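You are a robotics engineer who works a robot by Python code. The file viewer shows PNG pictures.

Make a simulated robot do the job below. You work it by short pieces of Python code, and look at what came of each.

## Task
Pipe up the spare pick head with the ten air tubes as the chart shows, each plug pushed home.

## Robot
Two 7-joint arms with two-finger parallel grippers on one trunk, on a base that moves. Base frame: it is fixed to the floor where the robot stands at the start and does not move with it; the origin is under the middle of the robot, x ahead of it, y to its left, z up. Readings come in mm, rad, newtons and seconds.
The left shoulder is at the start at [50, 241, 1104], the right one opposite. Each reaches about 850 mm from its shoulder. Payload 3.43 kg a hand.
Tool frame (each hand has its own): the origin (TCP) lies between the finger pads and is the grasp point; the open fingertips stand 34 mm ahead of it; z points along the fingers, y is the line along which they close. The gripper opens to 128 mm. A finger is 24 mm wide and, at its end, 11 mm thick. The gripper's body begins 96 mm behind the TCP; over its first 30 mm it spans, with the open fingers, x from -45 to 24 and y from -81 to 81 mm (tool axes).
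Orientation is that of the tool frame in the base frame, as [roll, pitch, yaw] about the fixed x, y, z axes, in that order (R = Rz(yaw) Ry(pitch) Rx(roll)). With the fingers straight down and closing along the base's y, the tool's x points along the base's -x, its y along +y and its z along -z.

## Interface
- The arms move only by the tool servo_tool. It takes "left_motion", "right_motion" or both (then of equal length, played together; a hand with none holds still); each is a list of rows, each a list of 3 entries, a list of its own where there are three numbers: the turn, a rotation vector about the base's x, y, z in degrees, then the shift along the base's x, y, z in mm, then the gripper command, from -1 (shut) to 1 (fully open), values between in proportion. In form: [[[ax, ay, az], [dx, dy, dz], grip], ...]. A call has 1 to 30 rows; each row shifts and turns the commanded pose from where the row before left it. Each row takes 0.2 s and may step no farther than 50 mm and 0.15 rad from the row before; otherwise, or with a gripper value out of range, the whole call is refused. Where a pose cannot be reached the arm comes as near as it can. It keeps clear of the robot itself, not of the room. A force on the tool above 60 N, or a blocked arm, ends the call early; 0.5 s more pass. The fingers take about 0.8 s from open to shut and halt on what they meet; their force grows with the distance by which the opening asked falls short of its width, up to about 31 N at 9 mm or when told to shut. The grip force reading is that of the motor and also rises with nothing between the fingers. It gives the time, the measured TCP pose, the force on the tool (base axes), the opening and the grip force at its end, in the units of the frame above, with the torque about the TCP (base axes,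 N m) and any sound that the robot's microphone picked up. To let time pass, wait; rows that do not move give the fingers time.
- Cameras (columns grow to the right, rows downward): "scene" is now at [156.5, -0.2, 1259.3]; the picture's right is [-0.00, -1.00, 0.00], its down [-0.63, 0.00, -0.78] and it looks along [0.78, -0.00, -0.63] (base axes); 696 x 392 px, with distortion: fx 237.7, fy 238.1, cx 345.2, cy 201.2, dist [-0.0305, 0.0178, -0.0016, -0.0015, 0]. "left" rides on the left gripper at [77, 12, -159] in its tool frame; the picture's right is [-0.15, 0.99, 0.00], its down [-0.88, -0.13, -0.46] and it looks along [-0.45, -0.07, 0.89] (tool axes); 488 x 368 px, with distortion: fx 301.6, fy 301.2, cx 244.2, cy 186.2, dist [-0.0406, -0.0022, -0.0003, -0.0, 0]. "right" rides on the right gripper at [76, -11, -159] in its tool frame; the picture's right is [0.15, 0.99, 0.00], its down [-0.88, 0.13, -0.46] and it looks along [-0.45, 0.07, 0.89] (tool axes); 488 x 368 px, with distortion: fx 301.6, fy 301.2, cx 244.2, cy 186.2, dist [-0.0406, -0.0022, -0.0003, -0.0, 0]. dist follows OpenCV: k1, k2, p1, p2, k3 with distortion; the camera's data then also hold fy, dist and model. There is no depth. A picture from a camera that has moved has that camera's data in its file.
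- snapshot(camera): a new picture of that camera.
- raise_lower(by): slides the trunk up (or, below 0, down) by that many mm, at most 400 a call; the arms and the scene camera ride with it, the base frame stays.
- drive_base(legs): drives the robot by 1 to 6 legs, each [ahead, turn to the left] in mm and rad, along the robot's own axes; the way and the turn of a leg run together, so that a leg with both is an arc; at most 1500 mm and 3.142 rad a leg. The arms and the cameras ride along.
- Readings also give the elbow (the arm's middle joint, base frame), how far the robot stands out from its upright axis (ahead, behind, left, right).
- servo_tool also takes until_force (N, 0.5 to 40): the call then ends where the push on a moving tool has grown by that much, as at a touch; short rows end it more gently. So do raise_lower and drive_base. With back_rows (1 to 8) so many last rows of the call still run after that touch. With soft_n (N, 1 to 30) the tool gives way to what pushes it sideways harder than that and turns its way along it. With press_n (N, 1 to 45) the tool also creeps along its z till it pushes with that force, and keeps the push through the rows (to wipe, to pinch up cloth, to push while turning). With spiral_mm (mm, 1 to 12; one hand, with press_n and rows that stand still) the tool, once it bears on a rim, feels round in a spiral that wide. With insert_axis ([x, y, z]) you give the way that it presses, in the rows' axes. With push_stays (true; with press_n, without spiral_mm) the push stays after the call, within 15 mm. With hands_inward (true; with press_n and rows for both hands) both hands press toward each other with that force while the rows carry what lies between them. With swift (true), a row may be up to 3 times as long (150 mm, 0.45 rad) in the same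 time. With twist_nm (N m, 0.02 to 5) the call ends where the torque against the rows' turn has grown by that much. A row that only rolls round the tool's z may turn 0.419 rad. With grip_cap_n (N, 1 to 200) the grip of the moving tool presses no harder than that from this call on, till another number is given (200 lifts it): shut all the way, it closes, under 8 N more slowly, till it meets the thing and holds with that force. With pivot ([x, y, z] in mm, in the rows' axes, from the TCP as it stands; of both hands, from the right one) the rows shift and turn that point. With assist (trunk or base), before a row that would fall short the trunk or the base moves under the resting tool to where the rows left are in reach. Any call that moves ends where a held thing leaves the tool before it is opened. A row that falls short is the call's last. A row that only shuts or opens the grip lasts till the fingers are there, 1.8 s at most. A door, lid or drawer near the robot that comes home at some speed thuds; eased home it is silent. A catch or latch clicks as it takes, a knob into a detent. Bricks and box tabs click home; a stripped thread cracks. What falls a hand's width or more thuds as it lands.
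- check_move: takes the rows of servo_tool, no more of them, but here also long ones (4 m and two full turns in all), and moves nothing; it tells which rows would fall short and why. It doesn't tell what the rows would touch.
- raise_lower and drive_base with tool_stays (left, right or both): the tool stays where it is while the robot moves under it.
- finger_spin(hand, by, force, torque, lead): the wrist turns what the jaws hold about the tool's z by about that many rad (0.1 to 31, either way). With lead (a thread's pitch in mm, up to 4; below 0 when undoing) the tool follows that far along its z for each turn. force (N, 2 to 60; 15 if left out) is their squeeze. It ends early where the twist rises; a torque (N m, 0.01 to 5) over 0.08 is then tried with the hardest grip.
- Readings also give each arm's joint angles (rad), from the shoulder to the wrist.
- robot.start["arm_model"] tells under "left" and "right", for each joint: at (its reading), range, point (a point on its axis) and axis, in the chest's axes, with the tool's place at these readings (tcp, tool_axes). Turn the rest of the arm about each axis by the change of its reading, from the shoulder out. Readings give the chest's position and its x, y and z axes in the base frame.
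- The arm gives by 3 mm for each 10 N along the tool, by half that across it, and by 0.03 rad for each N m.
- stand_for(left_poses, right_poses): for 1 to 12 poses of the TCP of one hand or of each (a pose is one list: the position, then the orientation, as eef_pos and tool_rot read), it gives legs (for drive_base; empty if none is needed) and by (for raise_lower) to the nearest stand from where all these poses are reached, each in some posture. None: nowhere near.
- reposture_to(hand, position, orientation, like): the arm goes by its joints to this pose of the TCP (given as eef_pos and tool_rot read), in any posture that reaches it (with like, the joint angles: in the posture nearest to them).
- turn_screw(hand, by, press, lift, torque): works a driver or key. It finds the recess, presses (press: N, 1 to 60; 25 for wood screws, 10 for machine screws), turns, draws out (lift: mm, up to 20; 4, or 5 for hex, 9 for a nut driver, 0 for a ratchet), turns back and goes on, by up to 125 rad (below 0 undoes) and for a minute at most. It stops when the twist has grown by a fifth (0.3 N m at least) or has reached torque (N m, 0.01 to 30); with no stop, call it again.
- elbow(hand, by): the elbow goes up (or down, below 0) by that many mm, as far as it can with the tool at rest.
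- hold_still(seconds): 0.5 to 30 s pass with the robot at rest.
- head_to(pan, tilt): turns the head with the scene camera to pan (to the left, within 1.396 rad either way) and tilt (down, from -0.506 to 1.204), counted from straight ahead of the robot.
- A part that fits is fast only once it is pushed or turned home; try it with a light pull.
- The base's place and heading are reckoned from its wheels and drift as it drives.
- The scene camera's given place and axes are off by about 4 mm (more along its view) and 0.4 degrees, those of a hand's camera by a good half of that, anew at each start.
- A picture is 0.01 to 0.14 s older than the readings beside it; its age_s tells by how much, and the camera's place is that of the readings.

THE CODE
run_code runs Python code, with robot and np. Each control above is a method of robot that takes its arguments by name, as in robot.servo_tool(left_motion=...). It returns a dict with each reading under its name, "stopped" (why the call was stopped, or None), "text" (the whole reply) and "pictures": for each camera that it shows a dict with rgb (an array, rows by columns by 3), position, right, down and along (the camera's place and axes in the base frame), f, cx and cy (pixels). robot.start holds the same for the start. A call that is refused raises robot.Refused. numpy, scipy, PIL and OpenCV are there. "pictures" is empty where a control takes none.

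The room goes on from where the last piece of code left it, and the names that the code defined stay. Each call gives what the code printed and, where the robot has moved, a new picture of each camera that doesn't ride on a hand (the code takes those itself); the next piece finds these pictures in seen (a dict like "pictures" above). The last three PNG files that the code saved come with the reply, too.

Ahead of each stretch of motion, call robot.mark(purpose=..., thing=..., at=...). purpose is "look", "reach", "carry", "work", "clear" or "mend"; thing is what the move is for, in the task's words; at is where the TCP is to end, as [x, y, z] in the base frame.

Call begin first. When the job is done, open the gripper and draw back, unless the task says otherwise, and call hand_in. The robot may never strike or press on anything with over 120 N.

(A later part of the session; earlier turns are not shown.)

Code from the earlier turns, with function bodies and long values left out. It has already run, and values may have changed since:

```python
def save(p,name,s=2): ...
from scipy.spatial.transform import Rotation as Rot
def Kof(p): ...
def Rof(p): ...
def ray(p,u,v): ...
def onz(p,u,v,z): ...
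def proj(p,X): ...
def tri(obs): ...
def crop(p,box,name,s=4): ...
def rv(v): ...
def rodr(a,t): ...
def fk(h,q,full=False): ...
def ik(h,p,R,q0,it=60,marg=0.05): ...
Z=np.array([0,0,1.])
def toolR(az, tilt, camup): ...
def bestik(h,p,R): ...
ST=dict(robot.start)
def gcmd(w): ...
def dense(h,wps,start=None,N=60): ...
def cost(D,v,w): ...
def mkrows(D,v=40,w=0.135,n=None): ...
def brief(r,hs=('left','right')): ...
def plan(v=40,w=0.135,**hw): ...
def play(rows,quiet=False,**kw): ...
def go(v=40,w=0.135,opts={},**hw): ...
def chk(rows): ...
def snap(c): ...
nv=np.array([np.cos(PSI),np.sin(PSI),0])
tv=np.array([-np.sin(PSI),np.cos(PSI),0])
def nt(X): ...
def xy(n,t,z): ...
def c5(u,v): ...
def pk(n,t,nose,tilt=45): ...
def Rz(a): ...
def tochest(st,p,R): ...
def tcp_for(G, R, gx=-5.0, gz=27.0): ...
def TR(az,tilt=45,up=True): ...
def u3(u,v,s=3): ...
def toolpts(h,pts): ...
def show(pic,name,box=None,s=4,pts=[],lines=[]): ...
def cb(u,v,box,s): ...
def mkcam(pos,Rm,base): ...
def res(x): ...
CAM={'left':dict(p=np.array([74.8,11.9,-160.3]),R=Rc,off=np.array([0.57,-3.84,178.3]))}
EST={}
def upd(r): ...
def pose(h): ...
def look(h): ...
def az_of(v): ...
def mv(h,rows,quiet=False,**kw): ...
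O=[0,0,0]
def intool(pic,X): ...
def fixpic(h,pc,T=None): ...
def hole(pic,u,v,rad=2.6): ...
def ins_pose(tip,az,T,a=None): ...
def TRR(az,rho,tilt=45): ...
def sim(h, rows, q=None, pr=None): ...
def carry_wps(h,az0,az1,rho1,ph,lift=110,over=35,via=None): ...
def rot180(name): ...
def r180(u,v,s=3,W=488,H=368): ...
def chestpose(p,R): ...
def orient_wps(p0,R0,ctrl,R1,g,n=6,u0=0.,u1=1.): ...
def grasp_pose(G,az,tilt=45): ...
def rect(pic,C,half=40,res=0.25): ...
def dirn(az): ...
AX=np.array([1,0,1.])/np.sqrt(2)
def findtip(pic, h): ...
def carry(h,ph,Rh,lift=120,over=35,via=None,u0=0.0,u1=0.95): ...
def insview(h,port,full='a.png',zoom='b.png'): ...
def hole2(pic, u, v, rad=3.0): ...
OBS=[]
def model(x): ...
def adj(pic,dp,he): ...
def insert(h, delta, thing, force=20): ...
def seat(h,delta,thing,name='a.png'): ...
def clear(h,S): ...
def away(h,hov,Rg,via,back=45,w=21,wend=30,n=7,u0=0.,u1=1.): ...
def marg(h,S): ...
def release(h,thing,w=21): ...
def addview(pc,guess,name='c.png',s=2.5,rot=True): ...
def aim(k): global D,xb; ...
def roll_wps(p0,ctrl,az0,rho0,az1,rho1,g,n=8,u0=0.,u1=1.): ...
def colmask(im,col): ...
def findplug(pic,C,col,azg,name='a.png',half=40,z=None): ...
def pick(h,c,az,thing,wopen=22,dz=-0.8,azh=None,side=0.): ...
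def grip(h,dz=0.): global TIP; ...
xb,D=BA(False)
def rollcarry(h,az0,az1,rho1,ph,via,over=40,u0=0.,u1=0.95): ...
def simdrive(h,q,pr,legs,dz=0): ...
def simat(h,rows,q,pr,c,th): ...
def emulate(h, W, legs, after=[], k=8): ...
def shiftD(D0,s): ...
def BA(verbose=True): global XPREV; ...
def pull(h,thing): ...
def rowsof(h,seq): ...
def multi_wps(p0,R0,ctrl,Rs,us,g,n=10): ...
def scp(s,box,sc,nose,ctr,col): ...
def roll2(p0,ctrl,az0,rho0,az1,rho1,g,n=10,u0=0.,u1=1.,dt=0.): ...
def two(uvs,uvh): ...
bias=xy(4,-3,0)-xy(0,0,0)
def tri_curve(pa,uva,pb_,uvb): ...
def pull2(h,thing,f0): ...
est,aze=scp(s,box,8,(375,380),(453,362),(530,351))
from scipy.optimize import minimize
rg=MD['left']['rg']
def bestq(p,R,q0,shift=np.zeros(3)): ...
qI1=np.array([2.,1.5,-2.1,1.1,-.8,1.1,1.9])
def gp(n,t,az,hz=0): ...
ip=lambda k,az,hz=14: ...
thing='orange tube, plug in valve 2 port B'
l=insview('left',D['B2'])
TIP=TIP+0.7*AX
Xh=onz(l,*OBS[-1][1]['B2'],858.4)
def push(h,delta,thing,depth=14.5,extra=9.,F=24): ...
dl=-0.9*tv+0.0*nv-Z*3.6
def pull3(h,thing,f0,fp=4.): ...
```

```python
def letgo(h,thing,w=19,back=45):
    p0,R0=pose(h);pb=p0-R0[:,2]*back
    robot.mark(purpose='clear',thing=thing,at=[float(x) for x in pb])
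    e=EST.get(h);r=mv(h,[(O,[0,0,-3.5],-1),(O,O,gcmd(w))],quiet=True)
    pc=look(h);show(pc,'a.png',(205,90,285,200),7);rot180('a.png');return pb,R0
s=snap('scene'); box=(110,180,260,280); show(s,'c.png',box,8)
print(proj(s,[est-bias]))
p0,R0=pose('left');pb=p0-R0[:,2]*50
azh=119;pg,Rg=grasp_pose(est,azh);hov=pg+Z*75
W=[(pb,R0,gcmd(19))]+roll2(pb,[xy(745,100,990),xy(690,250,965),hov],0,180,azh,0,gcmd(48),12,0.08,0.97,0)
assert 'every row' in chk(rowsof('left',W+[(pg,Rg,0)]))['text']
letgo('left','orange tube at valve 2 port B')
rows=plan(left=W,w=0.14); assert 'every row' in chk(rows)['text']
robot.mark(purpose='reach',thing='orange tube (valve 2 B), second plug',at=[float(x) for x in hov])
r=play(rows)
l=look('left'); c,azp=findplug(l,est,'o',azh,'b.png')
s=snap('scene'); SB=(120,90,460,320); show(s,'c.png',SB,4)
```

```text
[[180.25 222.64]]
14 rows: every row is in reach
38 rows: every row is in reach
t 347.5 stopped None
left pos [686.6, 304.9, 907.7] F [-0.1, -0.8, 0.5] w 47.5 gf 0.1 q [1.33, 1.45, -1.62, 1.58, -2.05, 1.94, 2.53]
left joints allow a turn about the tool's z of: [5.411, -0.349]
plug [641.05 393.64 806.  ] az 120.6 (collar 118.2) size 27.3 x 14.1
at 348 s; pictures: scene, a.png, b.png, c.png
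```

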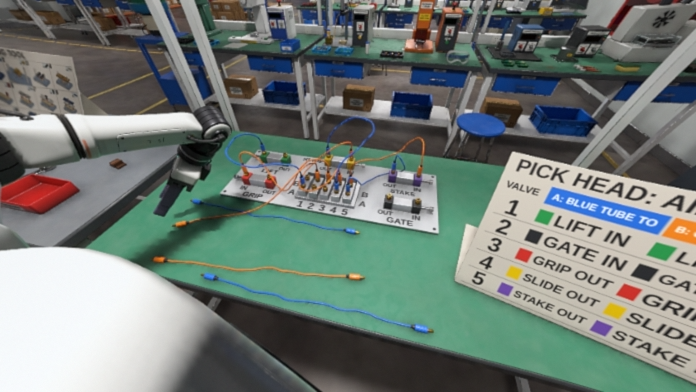

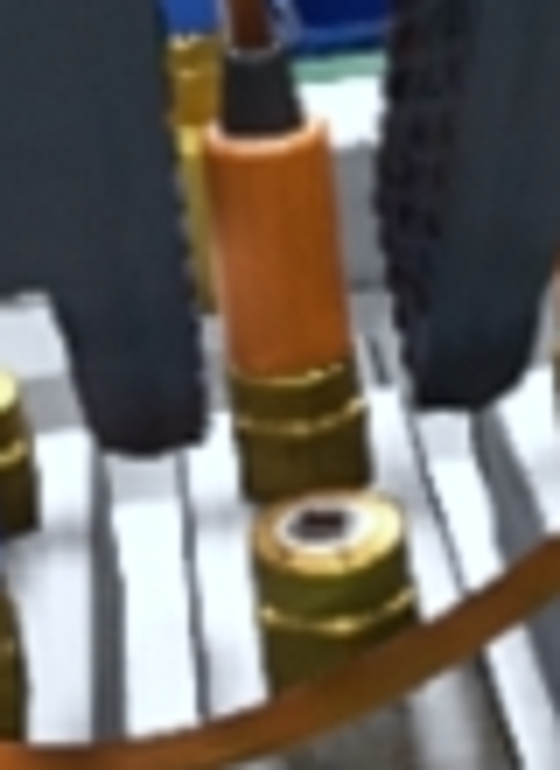

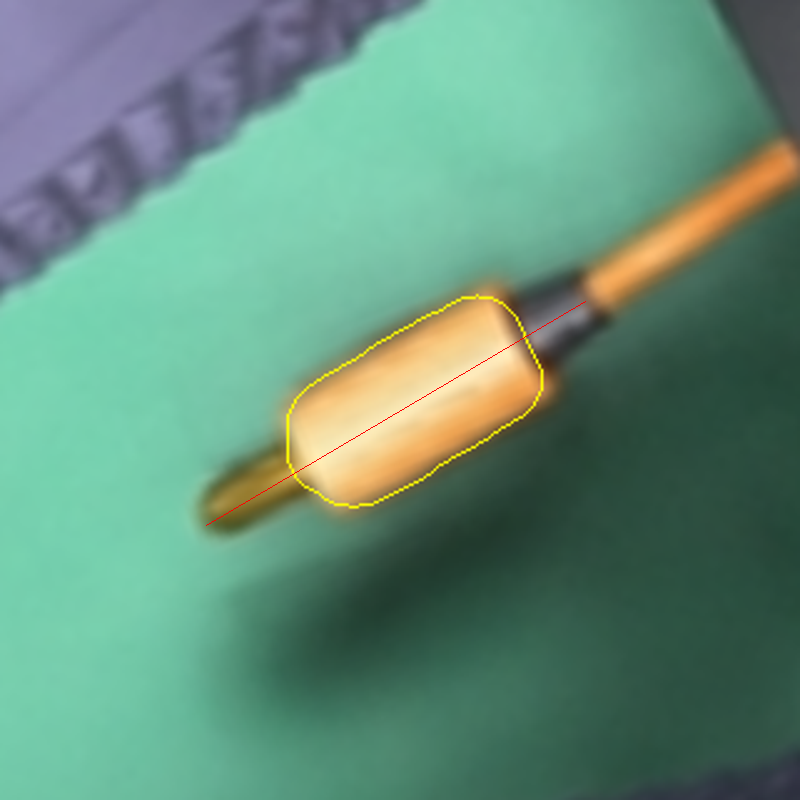

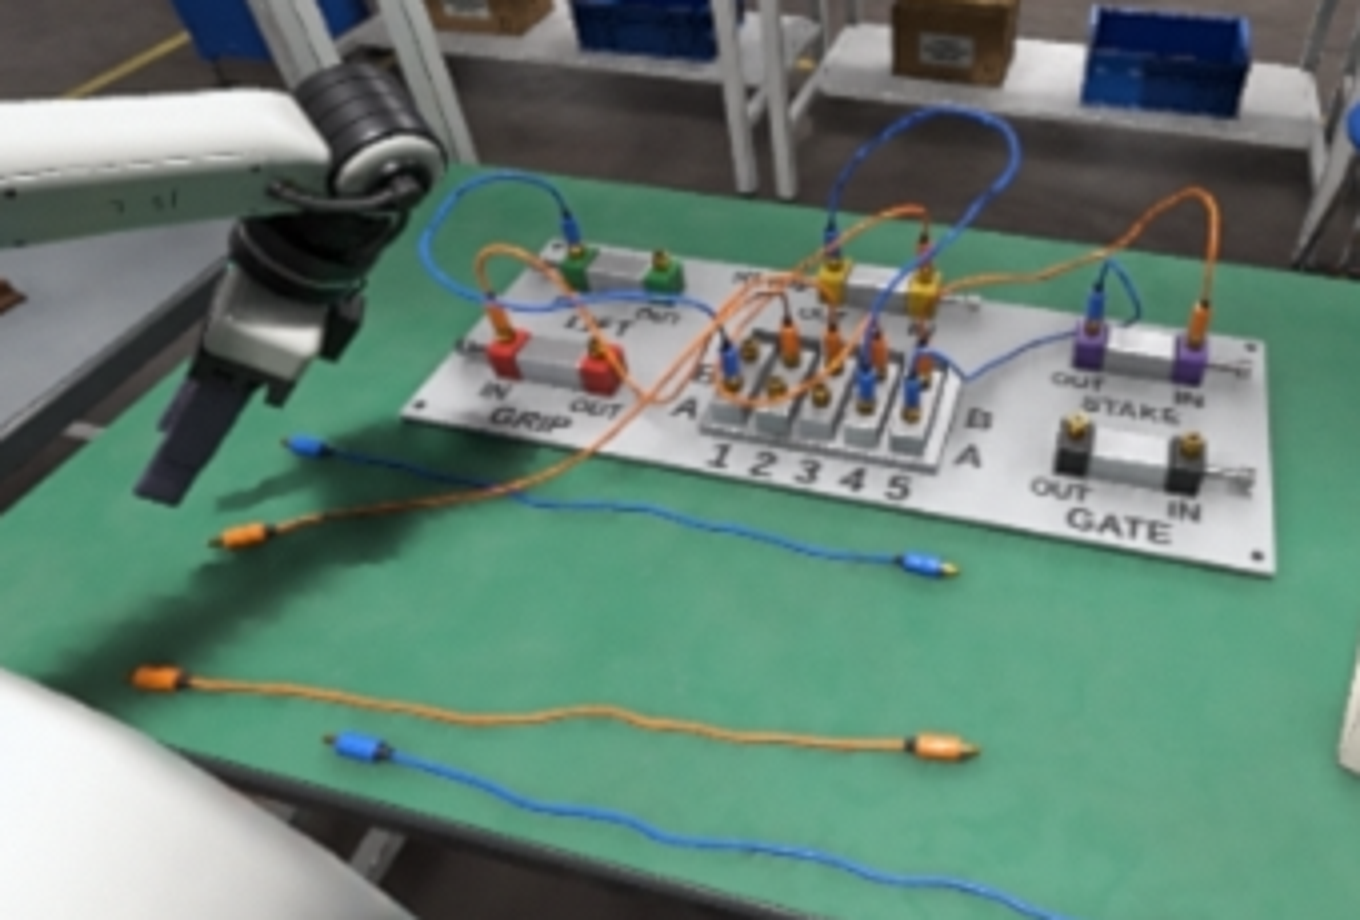

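```python
pc=pick('left',c,119.5,'orange tube (valve 2 B), second plug',dz=-0.2)
pc=grip('left'); show(pc,'b.png',None,2); print(TIP)
p0,R0=pose('left');pb=p0+Z*30
for az in (-40,-46,-52):
  for azm in (-95,-80):
    ph,Rh=ins_pose(D['gaOUT']+Z*13,az,TIP)
    W=[(pb,R0,-1)]+multi_wps(pb,R0,[xy(655,300,915),xy(675,130,955),xy(725,-70,965),ph+Z*22-dirn(az)*12],[TR(azm,45,False),Rh],[.5,.92],-1,12)+[(ph,Rh,-1)]
    rows=plan(left=W,w=0.14); S=sim('left',rows); print(az,azm,len(rows['left']),marg('left',S),clear('left',S),S[:,7].max().round(1),S[:,6].max().round(2),S[-1].round(2)); chk(rows)
```

```text
t 349.2 stopped None
left pos [688.4, 300.0, 831.6] F [-0.3, 0.0, 1.0] w 21.8 gf 0.0 q [1.19, 1.34, -1.68, 1.45, -2.03, 1.76, 2.61]
left joints allow a turn about the tool's z of: [5.585, -0.349]
tcp [651.02 376.01 831.9 ] aim [651.09 375.93 832.6 ]
t 349.9 stopped None
left pos [688.5, 299.8, 831.6] F [-0.2, 0.2, 0.3] w 11.5 gf 30.9 q [1.19, 1.34, -1.68, 1.46, -2.03, 1.76, 2.61]
left joints allow a turn about the tool's z of: [5.585, -0.349]
tcp [651.1  375.86 831.89]
tip in tool [11.   -0.02 48.9 ] along 26.8
[11.57  0.15 49.47]
-40 -95 23 0.0 262 191.9 3.0 [  0.43   0.19  -0.09   1.84  -2.74   1.47   2.99   0.   467.8   78.34 905.68]
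23 rows: every row is in reach
-40 -80 22 0.0 262 196.4 3.0 [  0.43   0.19  -0.09   1.84  -2.74   1.47   2.99   0.   467.79  78.34 905.68]
22 rows: left hand would fall short: row 17 (row 17: joint 7 at its end (1 is at the shoulder); short by 19.0 mm and 0.052 rad; another posture of the arm reaches the last pose; with assist the robot looks for a place from which the rows are in reach)
-46 -95 22 0.0 270 169.8 3.0 [  0.47   0.36  -0.19   1.8   -2.53   1.39   3.     0.07 487.25 124.34 923.05]
22 rows: every row is in reach
-46 -80 22 0.0 270 171.4 3.0 [  0.47   0.35  -0.18   1.8   -2.53   1.4    2.99   0.   486.4  121.94 921.98]
22 rows: every row is in reach
-52 -95 22 0.0 278 123.4 3.0 [  0.55   0.58  -0.38   1.75  -2.28   1.24   3.     8.49 511.   178.9  960.55]
22 rows: every row is in reach
-52 -80 22 0.0 278 131.3 3.0 [  0.55   0.57  -0.36   1.75  -2.29   1.25   3.     5.17 509.66 175.6  957.72]
22 rows: every row is in reach
at 350 s; pictures: scene, b.png
```

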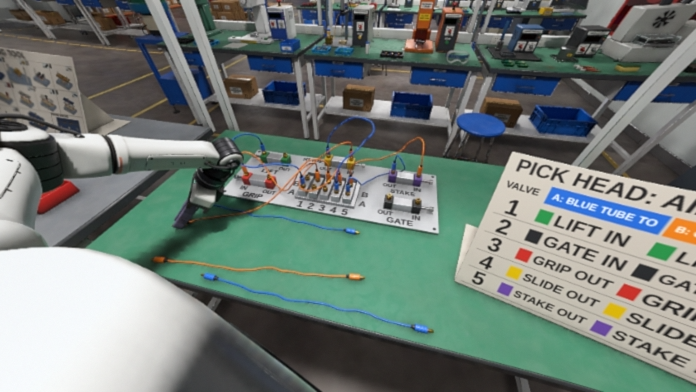

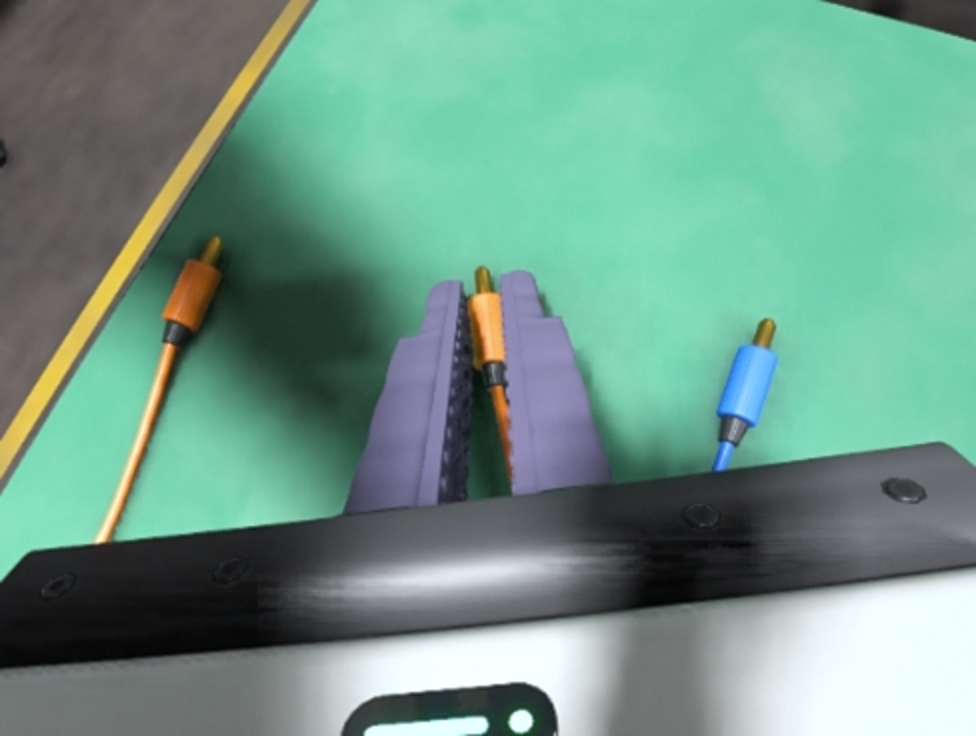

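```python
def bestq2(p,R,q0,shift=np.zeros(3),ez=1030):
    Rb=np.array(ST['chest axes']).T;c0=np.array(ST['chest position'])
    pl=Rb.T@(p-c0-shift);Rl=Rb.T@R
    def eq(x):
        P,Q=fk('left',x[:7])[:2];return np.r_[(P-pl)/300,Rot.from_matrix(Q@Rl.T).as_rotvec()]
    el=lambda x:(c0+shift+Rb@fk('left',x[:7],True)[2][3])
    cons=[dict(type='eq',fun=eq),dict(type='ineq',fun=lambda x:np.r_[x[:7]-rg[:,0]-x[7],rg[:,1]-x[:7]-x[7],(el(x)[2]-ez)/300])]
    r=minimize(lambda x:-x[7]+0.003*np.sum((x[:7]-q0)**2),np.r_[q0,0],constraints=cons,method='SLSQP',options=dict(maxiter=80))
    return (r.x[7] if np.abs(eq(r.x)).max()<2e-3 else -9),r.x[:7],nt(el(r.x))
for k in ('gaOUT','gaIN'):
  for az in (-40,-50,-60,-70):
    for dz in (0,-70):
        p,R=ip(k,az,-15);m,q,e=bestq2(p,R,qI1,Z*dz);print(k,az,dz,round(m,2),q.round(2),e.round())
```

```text
gaOUT -40 0 -0.66 [ 0.81  0.83 -0.97  1.81 -2.41  0.96  3.67] [ 541.  226. 1030.]
gaOUT -40 -70 -0.78 [ 1.16  0.93 -1.22  1.87 -2.24  0.98  3.78] [ 565.  238. 1030.]
gaOUT -50 0 -0.32 [ 0.78  0.85 -0.9   1.73 -2.18  0.89  3.32] [ 536.  232. 1030.]
gaOUT -50 -70 -0.44 [ 1.13  0.96 -1.18  1.8  -2.02  0.89  3.44] [ 559.  247. 1030.]
gaOUT -60 0 0.13 [ 1.87  0.79 -2.44  1.63 -1.11  0.14  2.87] [ 591.  200. 1227.]
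gaOUT -60 -70 0.11 [ 2.06  0.82 -2.46  1.69 -1.06  0.27  2.89] [ 574.  213. 1195.]
gaOUT -70 0 0.57 [ 1.58  0.9  -2.    1.49 -1.    0.45  2.43] [ 583.  226. 1169.]
gaOUT -70 -70 0.48 [ 1.8   0.92 -2.08  1.56 -0.97  0.54  2.52] [ 576.  233. 1141.]
gaIN -40 0 -0.8 [ 0.95  0.63 -1.12  1.68 -2.5   1.01  3.8 ] [ 572.  162. 1030.]
gaIN -40 -70 -0.9 [ 1.25  0.7  -1.32  1.75 -2.32  1.04  3.91] [ 598.  171. 1030.]
gaIN -50 0 -0.48 [ 0.93  0.66 -1.06  1.63 -2.3   0.91  3.48] [ 568.  173. 1030.]
gaIN -50 -70 -0.6 [ 1.23  0.74 -1.29  1.7  -2.13  0.93  3.6 ] [ 593.  184. 1030.]
gaIN -60 0 -0.74 [ 2.01  0.28 -2.82  1.54 -1.49 -0.21  3.74] [ 602.   59. 1284.]
gaIN -60 -70 -1.12 [ 2.24  0.04 -3.1   1.61 -1.58 -0.44  4.12] [ 559.    2. 1280.]
gaIN -70 0 0.43 [ 1.66  0.66 -2.14  1.41 -0.96  0.34  2.57] [ 611.  158. 1188.]
gaIN -70 -70 0.37 [ 1.86  0.68 -2.2   1.48 -0.9   0.41  2.63] [ 603.  165. 1164.]
at 350 s; pictures: none, as the robot has not moved
```

```python
for az in (-62,-66,-70):
  for azm,u1 in ((-100,1.0),(-88,1.0)):
    ph,Rh=ins_pose(D['gaOUT']+Z*13,az,TIP)
    W=[(pb,R0,-1)]+multi_wps(pb,R0,[xy(660,300,915),xy(690,130,950),xy(750,-70,955),ph+Z*18-dirn(az)*12],[TR(azm,45,False),TR((azm+az)/2-3,45,False),Rh],[.45,.8,u1],-1,12)+[(ph,Rh,-1)]
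    rows=plan(left=W,w=0.14); S=sim('left',rows); print(az,azm,len(rows['left']),marg('left',S),clear('left',S),S[:,7].max().round(1),S[:,6].max().round(2),S[:,10].min().round(),S[-1].round(2)); chk(rows)
print(S[::2].round(2))
```

```text
-62 -100 22 0.01 290 0.0 2.99 1146.0 [   1.47    0.97   -1.74    1.63   -1.53    0.54    2.99    0.    570.37  244.38 1152.3 ]
22 rows: every row is in reach
-62 -88 22 0.01 290 0.0 2.99 1146.0 [   1.47    0.97   -1.74    1.63   -1.53    0.54    2.99    0.    570.43  244.33 1152.57]
22 rows: every row is in reach
-66 -100 22 0.21 295 0.0 2.79 1146.0 [   1.46    0.97   -1.72    1.58   -1.38    0.57    2.78    0.    571.36  242.51 1149.56]
22 rows: every row is in reach
-66 -88 22 0.22 295 0.0 2.79 1146.0 [   1.46    0.97   -1.72    1.58   -1.38    0.57    2.78    0.    571.52  242.37 1150.4 ]
22 rows: every row is in reach
-70 -100 22 0.24 299 0.0 2.61 1146.0 [   1.44    0.96   -1.69    1.52   -1.25    0.62    2.6     0.    573.04  239.37 1146.2 ]
22 rows: every row is in reach
-70 -88 22 0.25 299 0.0 2.6 1146.0 [   1.45    0.95   -1.7     1.52   -1.25    0.61    2.59    0.    573.3   239.18 1147.55]
22 rows: every row is in reach
[[   1.22    1.37   -1.66    1.49   -2.03    1.81    2.59    0.    479.75  333.03 1145.7 ]
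 [   1.32    1.5    -1.57    1.64   -1.9     1.79    2.48    0.    448.74  351.87 1164.27]
 [   1.38    1.6    -1.5     1.71   -1.72    1.71    2.37    0.    423.47  363.06 1173.56]
 [   1.41    1.66   -1.48    1.73   -1.52    1.6     2.25    0.    403.99  369.78 1177.81]
 [   1.44    1.71   -1.49    1.73   -1.31    1.47    2.11    0.    391.32  373.39 1179.06]
 [   1.45    1.72   -1.54    1.7    -1.07    1.34    1.92    0.    386.15  374.72 1178.33]
 [   1.45    1.69   -1.62    1.7    -0.84    1.18    1.76    0.    397.17  371.82 1175.33]
 [   1.45    1.57   -1.63    1.79   -0.87    1.01    1.92    0.    430.72  360.16 1171.05]
 [   1.47    1.4    -1.62    1.82   -0.99    0.88    2.17    0.    478.13  335.51 1165.88]
 [   1.5     1.2    -1.65    1.76   -1.16    0.75    2.46    0.    527.53  296.64 1162.89]
 [   1.47    0.99   -1.69    1.56   -1.24    0.64    2.6     0.    567.93  248.19 1153.82]]
at 350 s; pictures: scene
```

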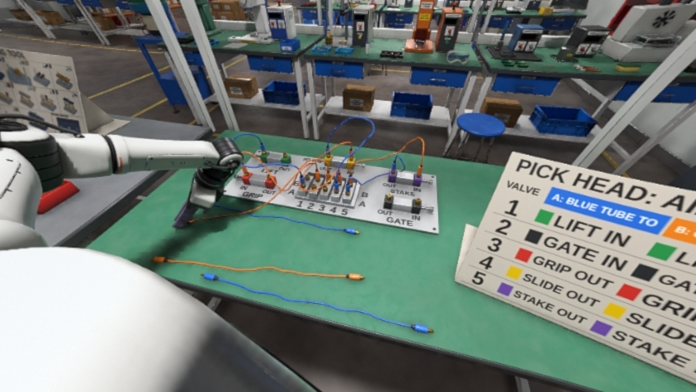

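```python
az,azm=-66,-90
ph,Rh=ins_pose(D['gaOUT']+Z*13,az,TIP)
W=[(pb,R0,-1)]+multi_wps(pb,R0,[xy(655,300,915),xy(680,130,955),xy(740,-70,962),ph+Z*20-dirn(-30)*14],[TR(azm,45,False),TR((azm+az)/2-3,45,False),Rh],[.45,.8,1.],-1,12)+[(ph,Rh,-1)]
rows=plan(left=W,w=0.14); S=sim('left',rows); print(marg('left',S),clear('left',S),S[:,7].max().round(1))
assert 'every row' in chk(rows)['text']
robot.mark(purpose='carry',thing='orange tube, plug to GATE OUT',at=[float(x) for x in ph])
play(rows)
l=insview('left',D['gaOUT'])
s=snap('scene'); show(s,'c.png',SB,4)
```

```text
0.18 295 0.0
22 rows: every row is in reach
t 354.9 stopped None
left pos [802.7, -227.6, 910.5] F [-0.4, 0.1, 0.4] w 11.5 gf 31.3 q [1.52, 0.96, -1.8, 1.57, -1.33, 0.54, 2.76]
left joints allow a turn about the tool's z of: [5.76, -1.047]
dis [ 1.93 -2.52  0.86] tip [ 835.2  -162.11  867.81] port [ 834.94 -160.45  854.44]
at 356 s; pictures: scene, a.png, b.png, c.png
```

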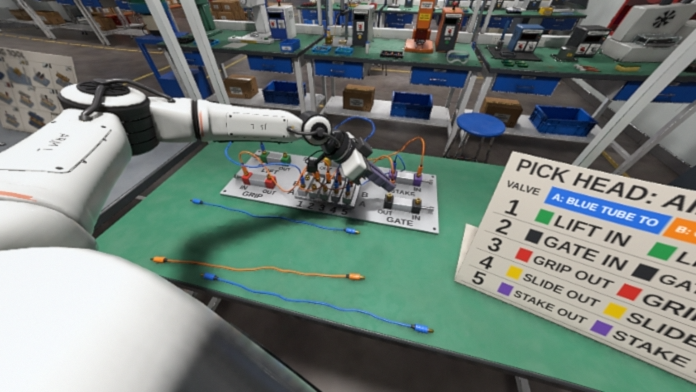

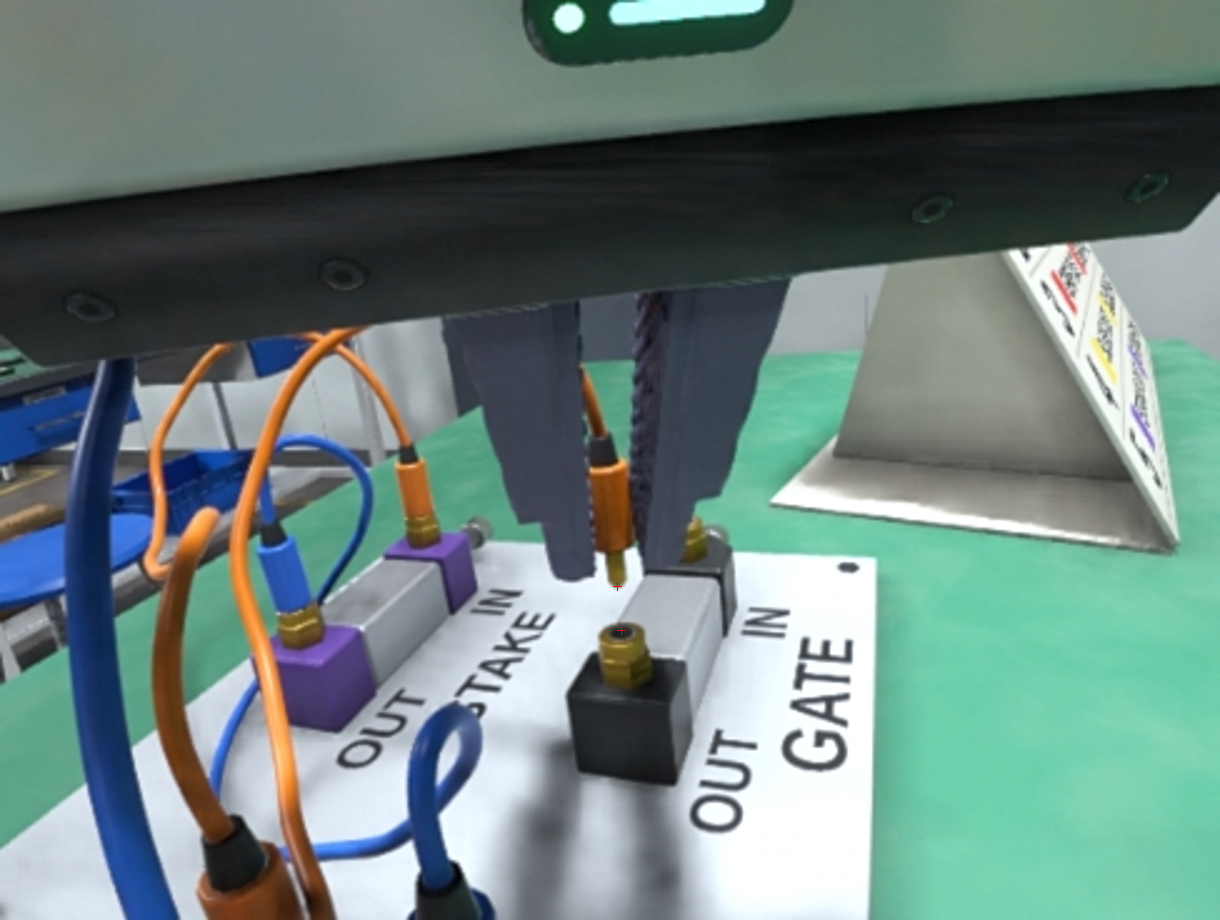

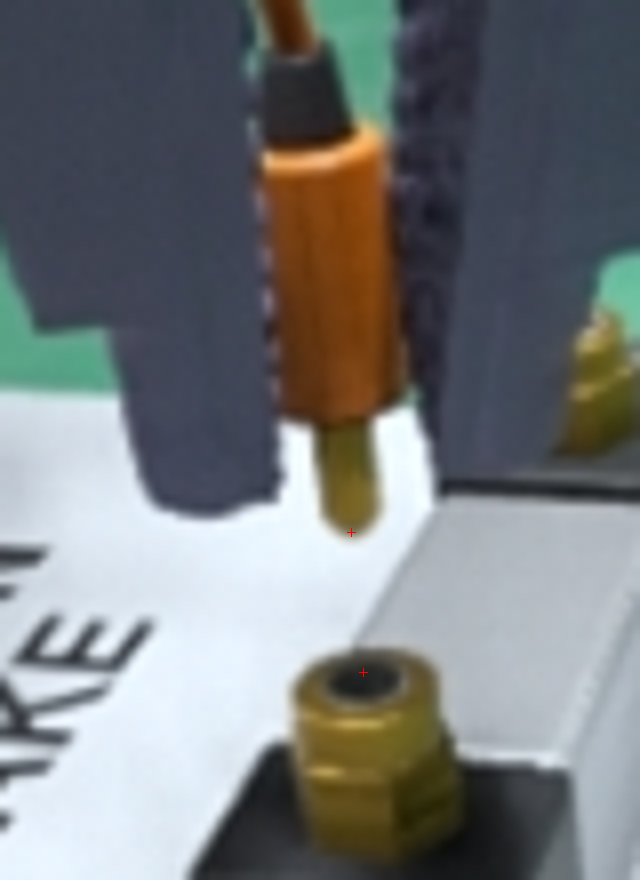

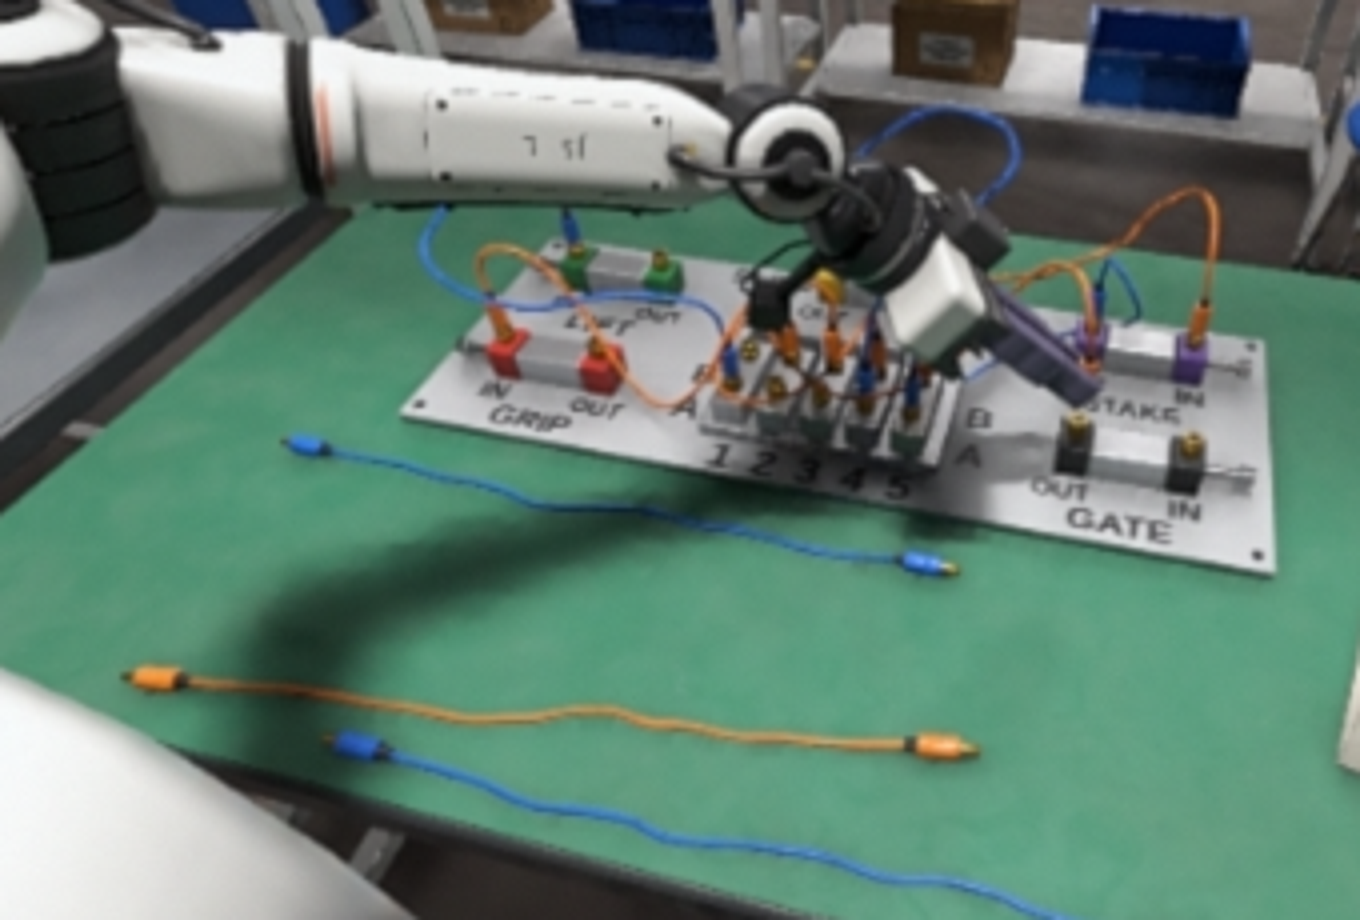

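```python
TIP=TIP+0.5*AX
addview(l,dict(gaOUT=(622,633)))
dl=aim('gaOUT'); Xh=onz(l,*OBS[-1][1]['gaOUT'],854.44); d2=Xh-(l['tool'][0]+l['tool'][1]@TIP); print('by plane',nt(d2))
assert np.linalg.norm(dl[:2])<6 and np.linalg.norm(dl-d2)<2.5
thing='orange tube, plug in GATE OUT'
r,pc=push('left',dl,thing)
if 'snap' in r['text']: r,pc=pull3('left',thing,r['left_contact_force'][2])
```

```text
stand shift [ 0.41 -0.64  0.04]
grid [840.46  24.95  -0.02  33.95  36.02 858.37 854.46  80.21] view [-0.02  0.15 -0.25] [0.01 0.   0.  ] px [0.04] hole - tip [ -0.21   1.43 -12.58]
by plane [ -0.55   2.83 -12.87]
t 357.9 stopped None
left pos [803.2, -227.7, 881.7] F [-1.0, 1.4, 9.9] w 11.5 gf 31.5 q [1.44, 0.94, -1.79, 1.54, -1.31, 0.48, 2.69]
left joints allow a turn about the tool's z of: [5.76, -1.222] | heard: snap
tip [ 836.07 -161.31  838.32] tilt [-0.75 -0.41 -0.05]
pull F [2.4, -3.3, -3.7] rose 0.2 None [] tip [ 835.65 -161.51  838.1 ]
at 359 s; pictures: scene, c.png, a.png, b.png
```

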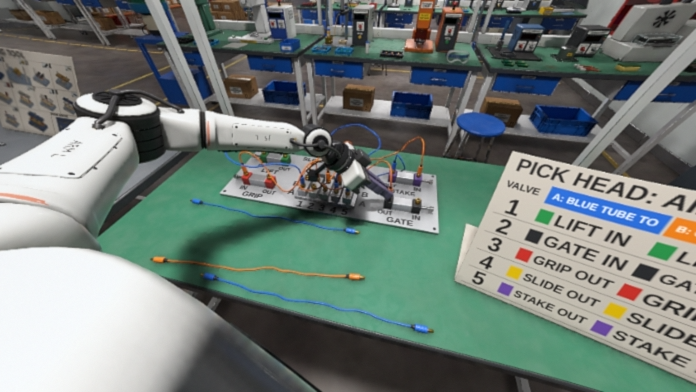

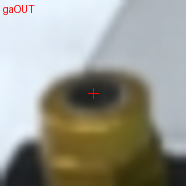

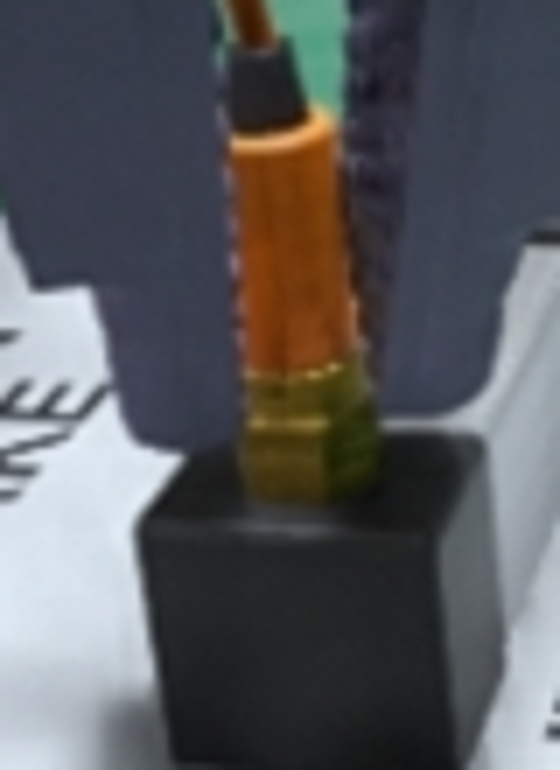

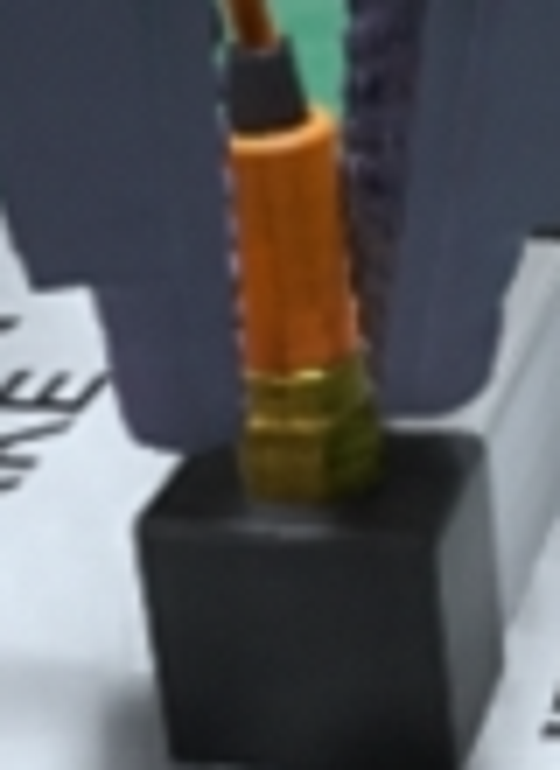

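```python
s=snap('scene'); box=(120,220,240,300)
est,aze=scp(s,SB,4,(122,677),(155,679),(188,682))
p0,R0=pose('left');pb=p0-R0[:,2]*45
azh=100;pg,Rg=grasp_pose(est,azh);hov=pg+Z*75
W=[(pb,R0,gcmd(19))]+multi_wps(pb,R0,[xy(735,-75,965),xy(650,110,965),xy(580,260,945),hov],[TR(-90,45,False),Rg],[.4,.97],gcmd(48),12)
W=[(w[0],w[1],gcmd(19) if i<4 else gcmd(48)) for i,w in enumerate(W)]
rows=plan(left=W,w=0.14); S=sim('left',rows); print(len(rows['left']),marg('left',S),clear('left',S),S[:,7].max().round(1)); print(S[::3].round(2),S[-1].round(2))
chk(rowsof('left',W+[(pg,Rg,0)]));chk(rows)
```

```text
plug [528.9 367.5 806. ] az 98.3 len 42.6
20 0.11 308 0.0
[[   1.47    0.99   -1.79    1.58   -1.31    0.52    2.7     0.    566.23  248.37 1152.87]
 [   1.59    1.26   -1.74    1.89   -1.23    0.71    2.58    0.    511.1   310.51 1174.52]
 [   1.56    1.55   -1.69    1.91   -0.95    0.98    2.06    0.    436.87  356.97 1173.05]
 [   1.61    1.68   -1.6     1.98   -1.19    1.32    2.18    0.    396.32  371.71 1174.56]
 [   1.6     1.74   -1.53    2.11   -1.48    1.62    2.35    0.    379.81  375.95 1175.53]
 [   1.52    1.78   -1.56    2.23   -1.78    1.82    2.45    0.    368.62  378.27 1178.49]
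 [   1.34    1.8    -1.71    2.28   -2.16    1.89    2.57    0.    361.12  379.46 1185.29]] [   1.3     1.81   -1.74    2.27   -2.22    1.88    2.59    0.    358.28  379.85 1187.15]
14 rows: every row is in reach
20 rows: every row is in reach
at 359 s; pictures: scene
```

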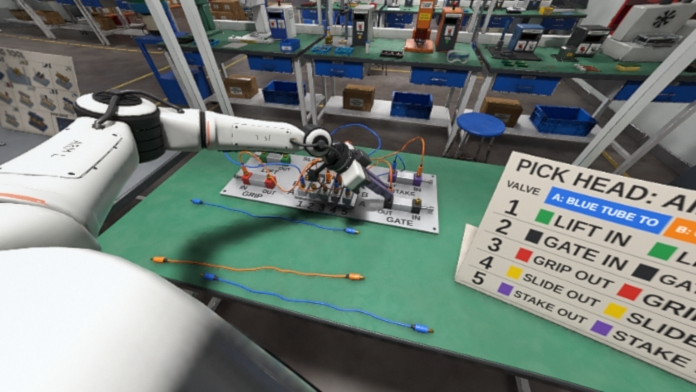

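```python
letgo('left','orange tube at GATE OUT')
rows=plan(left=W,w=0.14); assert 'every row' in chk(rows)['text']
robot.mark(purpose='reach',thing='orange tube (valve 1 B), first plug',at=[float(x) for x in hov])
r=play(rows)
l=look('left'); c,azp=findplug(l,est,'o',azh,'b.png')
s=snap('scene'); show(s,'c.png',(210,105,440,255),6)
```

```text
20 rows: every row is in reach
t 364.8 stopped None
left pos [566.5, 290.8, 907.6] F [-0.5, -0.5, 0.9] w 47.5 gf 0.0 q [1.3, 1.82, -1.72, 2.29, -2.21, 1.89, 2.58]
left joints allow a turn about the tool's z of: [5.585, -0.349]
plug [531.59 367.66 806.  ] az 98.3 (collar 99.0) size 28.0 x 13.5
at 365 s; pictures: scene, a.png, b.png, c.png
```

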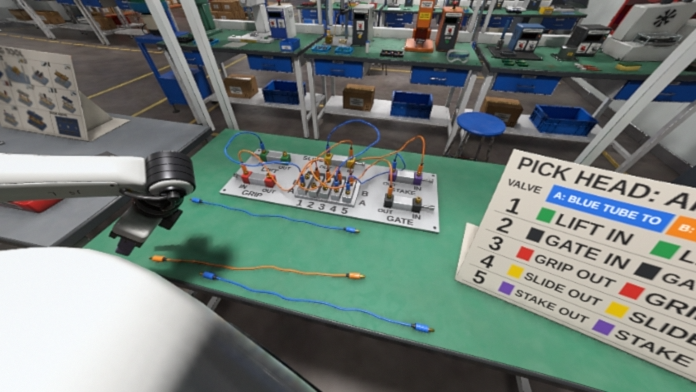

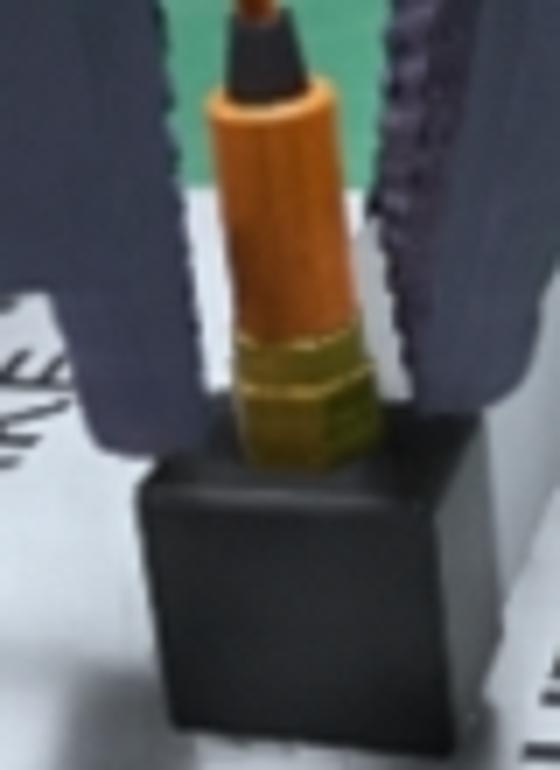

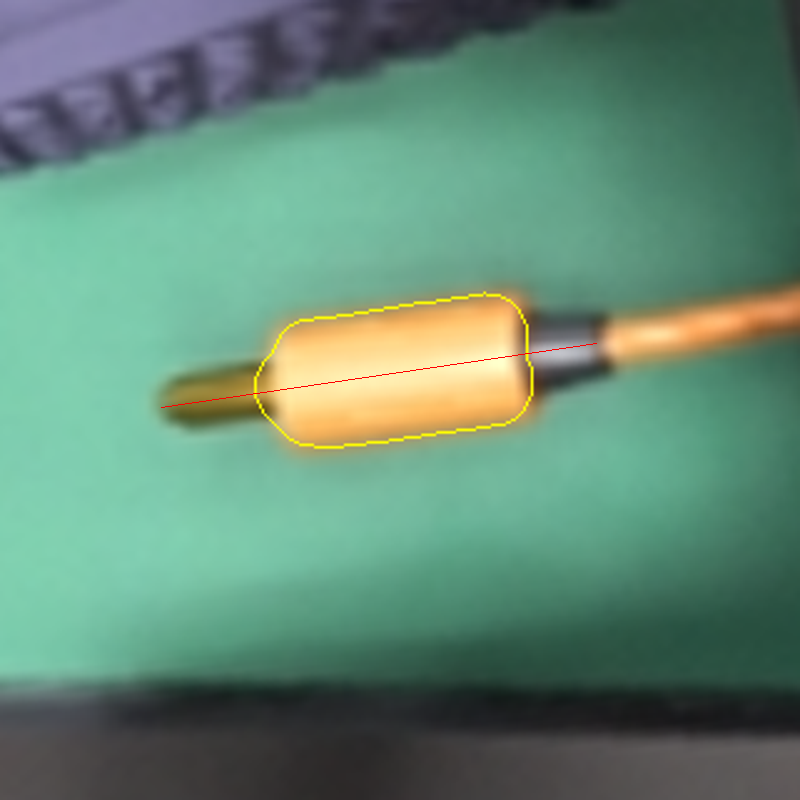

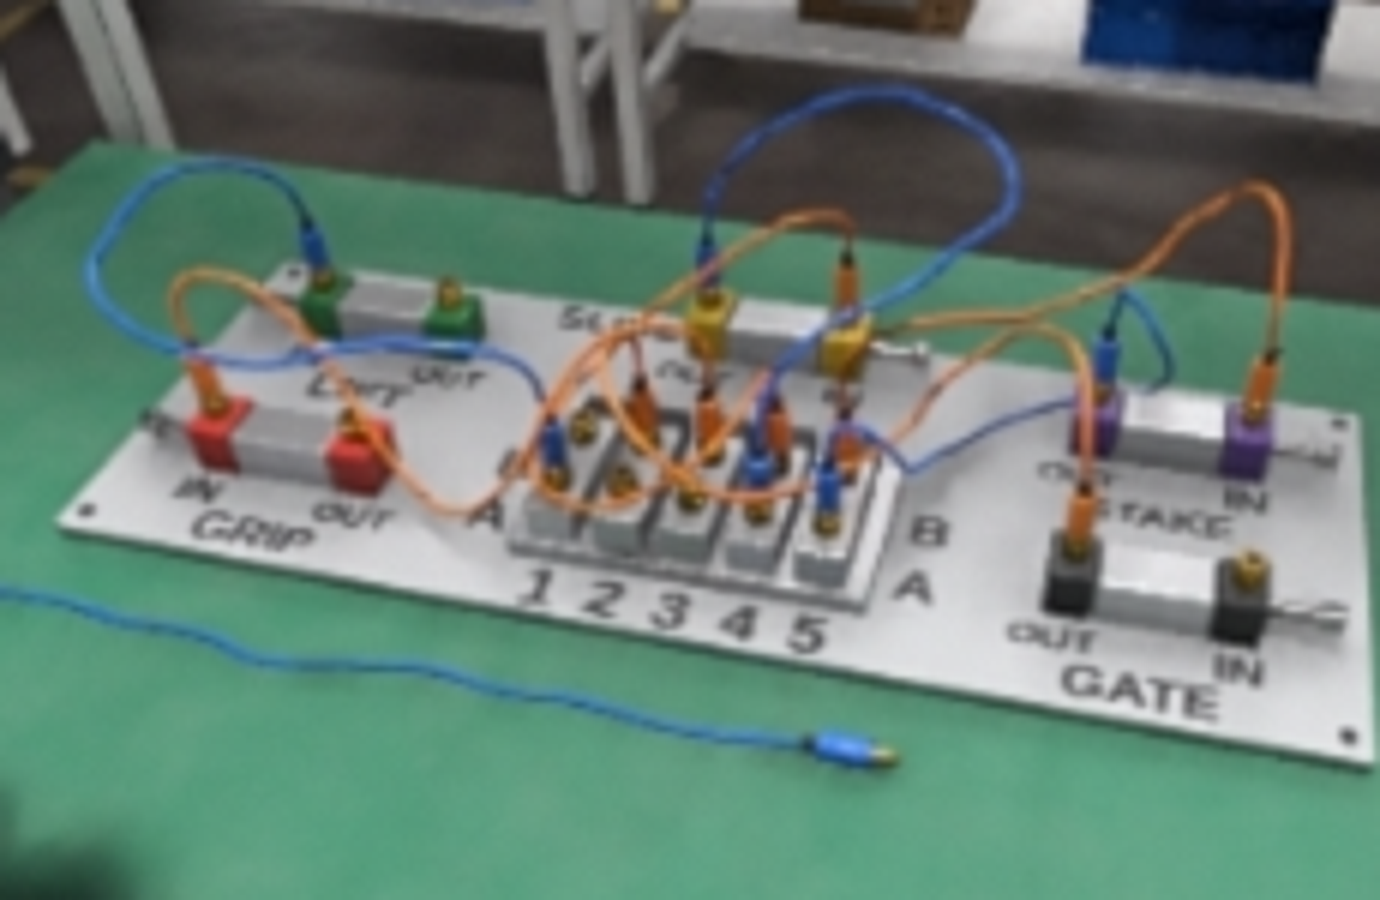

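```python
pc=pick('left',c,98.5,'orange tube (valve 1 B), first plug',dz=-0.4)
pc=grip('left'); show(pc,'b.png',None,2); print(TIP)
p0,R0=pose('left');pb=p0+Z*30
for az in (-78,-85):
    ph,Rh=ins_pose(D['B1']+Z*13,az,TIP)
    W=[(pb,R0,-1)]+orient_wps(pb,R0,[xy(575,310,925),xy(700,215,985),xy(815,150,1000),ph+Z*40-dirn(az)*12+nv*4],Rh,-1,10,0,0.75)+[(ph,Rh,-1)]
    rows=plan(left=W,w=0.14); S=sim('left',rows); print(az,len(rows['left']),marg('left',S),clear('left',S),S[:,7].max().round(1),S[-1].round(2)); chk(rows)
for w in W: print(nt(w[0]).round(),nt(w[0]+w[1]@TIP).round(),nt(w[0]+w[1]@CAM['left']['p']).round())
```

```text
t 366.2 stopped None
left pos [569.4, 284.6, 833.6] F [0.0, -0.4, -0.7] w 21.7 gf 0.1 q [1.16, 1.66, -1.85, 2.18, -2.31, 1.72, 2.75]
left joints allow a turn about the tool's z of: [5.76, -0.175]
tcp [534.79 346.68 833.39] aim [534.59 347.53 832.4 ]
t 367.0 stopped None
left pos [569.3, 284.5, 833.6] F [-0.8, 0.3, -0.7] w 11.4 gf 30.9 q [1.16, 1.66, -1.86, 2.18, -2.31, 1.72, 2.75]
left joints allow a turn about the tool's z of: [5.76, -0.175]
tcp [534.72 346.6  833.38]
tip in tool [12.98  0.16 50.88] along 29.6
[13.55  0.15 51.45]
-78 17 0.28 556 0.0 [   1.41    1.19   -1.64    0.99   -0.7     1.18    1.65    0.    525.91  297.68 1146.94]
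17 rows: every row is in reach
-85 17 0.27 556 0.0 [   1.38    1.08   -1.58    0.79   -0.71    1.36    1.52    0.    547.47  273.52 1139.02]
17 rows: every row is in reach
[535. 347. 863.] [528. 392. 837.] [ 555.  288. 1030.]
[555. 328. 901.] [549. 367. 865.] [ 571.  305. 1076.]
[579. 306. 929.] [575. 337. 886.] [ 591.  320. 1105.]
[609. 282. 949.] [606. 303. 901.] [ 617.  332. 1119.]
[643. 255. 967.] [641. 266. 915.] [ 647.  339. 1123.]
[679. 229. 980.] [679. 229. 927.] [ 680.  344. 1115.]
[716. 205. 988.] [717. 194. 936.] [ 715.  345. 1097.]
[756. 181. 995.] [758. 159. 946.] [ 753.  341. 1072.]
[795. 160. 999.] [798. 133. 953.] [ 793.  326. 1060.]
[830. 143. 994.] [833. 116. 948.] [ 827.  310. 1054.]
[860. 131. 957.] [863. 104. 911.] [ 858.  297. 1018.]
[858. 119. 917.] [860.  92. 871.] [855. 285. 978.]
at 367 s; pictures: scene, b.png
```

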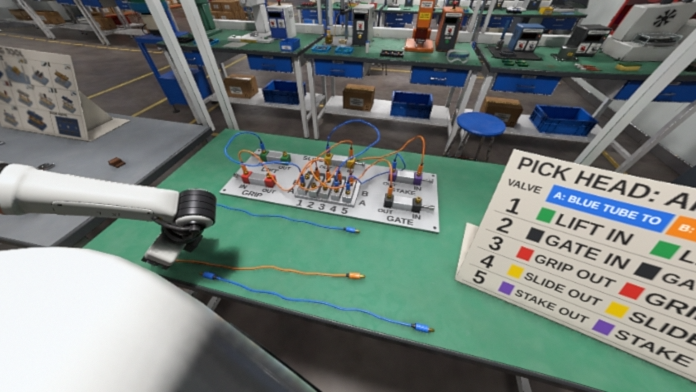

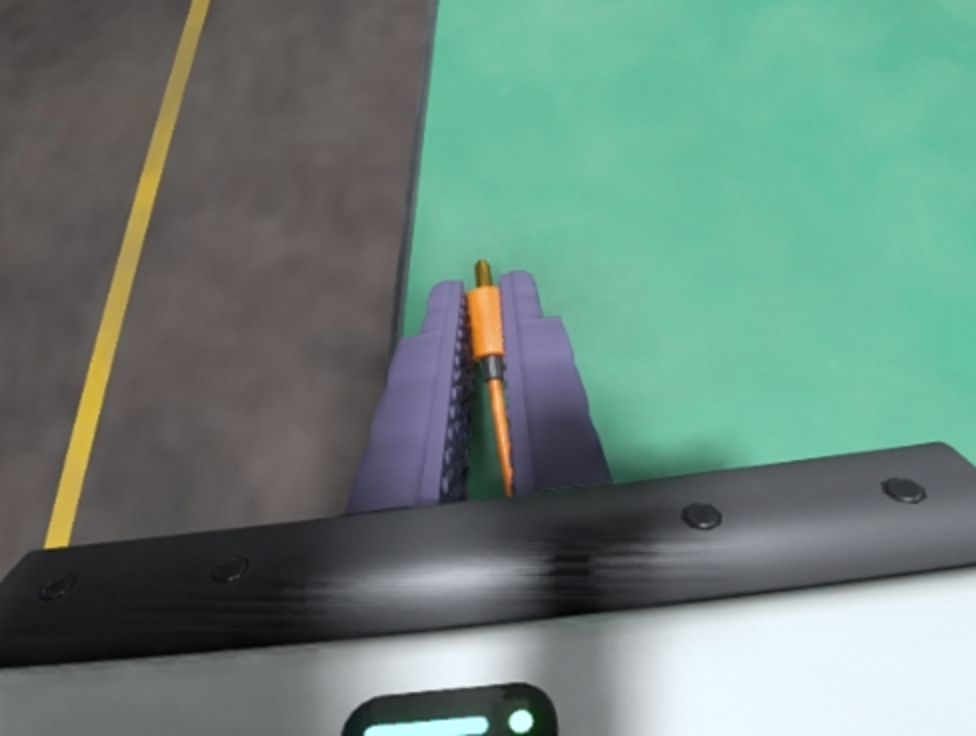

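```python
az=-82
ph,Rh=ins_pose(D['B1']+Z*13,az,TIP)
W=[(pb,R0,-1)]+orient_wps(pb,R0,[xy(590,330,930),xy(715,275,990),xy(820,185,1002),ph+Z*42-dirn(az)*12+nv*4],Rh,-1,10,0,0.75)+[(ph,Rh,-1)]
rows=plan(left=W,w=0.14); S=sim('left',rows); print(az,len(rows['left']),marg('left',S),clear('left',S),S[:,7].max().round(1),S[-1].round(2))
assert 'every row' in chk(rows)['text']
robot.mark(purpose='carry',thing='orange tube, plug to valve 1 port B',at=[float(x) for x in ph])
play(rows)
l=insview('left',D['B1'])
s=snap('scene'); show(s,'c.png',SB,4)
```

```text
-82 17 0.29 556 0.0 [   1.35    1.13   -1.53    0.88   -0.74    1.29    1.59    0.    537.04  285.22 1138.23]
17 rows: every row is in reach
t 371.0 stopped None
left pos [863.0, 20.0, 917.0] F [0.3, 0.1, -0.6] w 11.4 gf 31.7 q [1.35, 1.13, -1.55, 0.89, -0.73, 1.28, 1.58]
left joints allow a turn about the tool's z of: [4.538, -1.571]
dis [ 1.31 -1.29  0.59] tip [860.11  89.4  871.26] port [860.02  91.91 858.37]
at 371 s; pictures: scene, a.png, b.png, c.png
```

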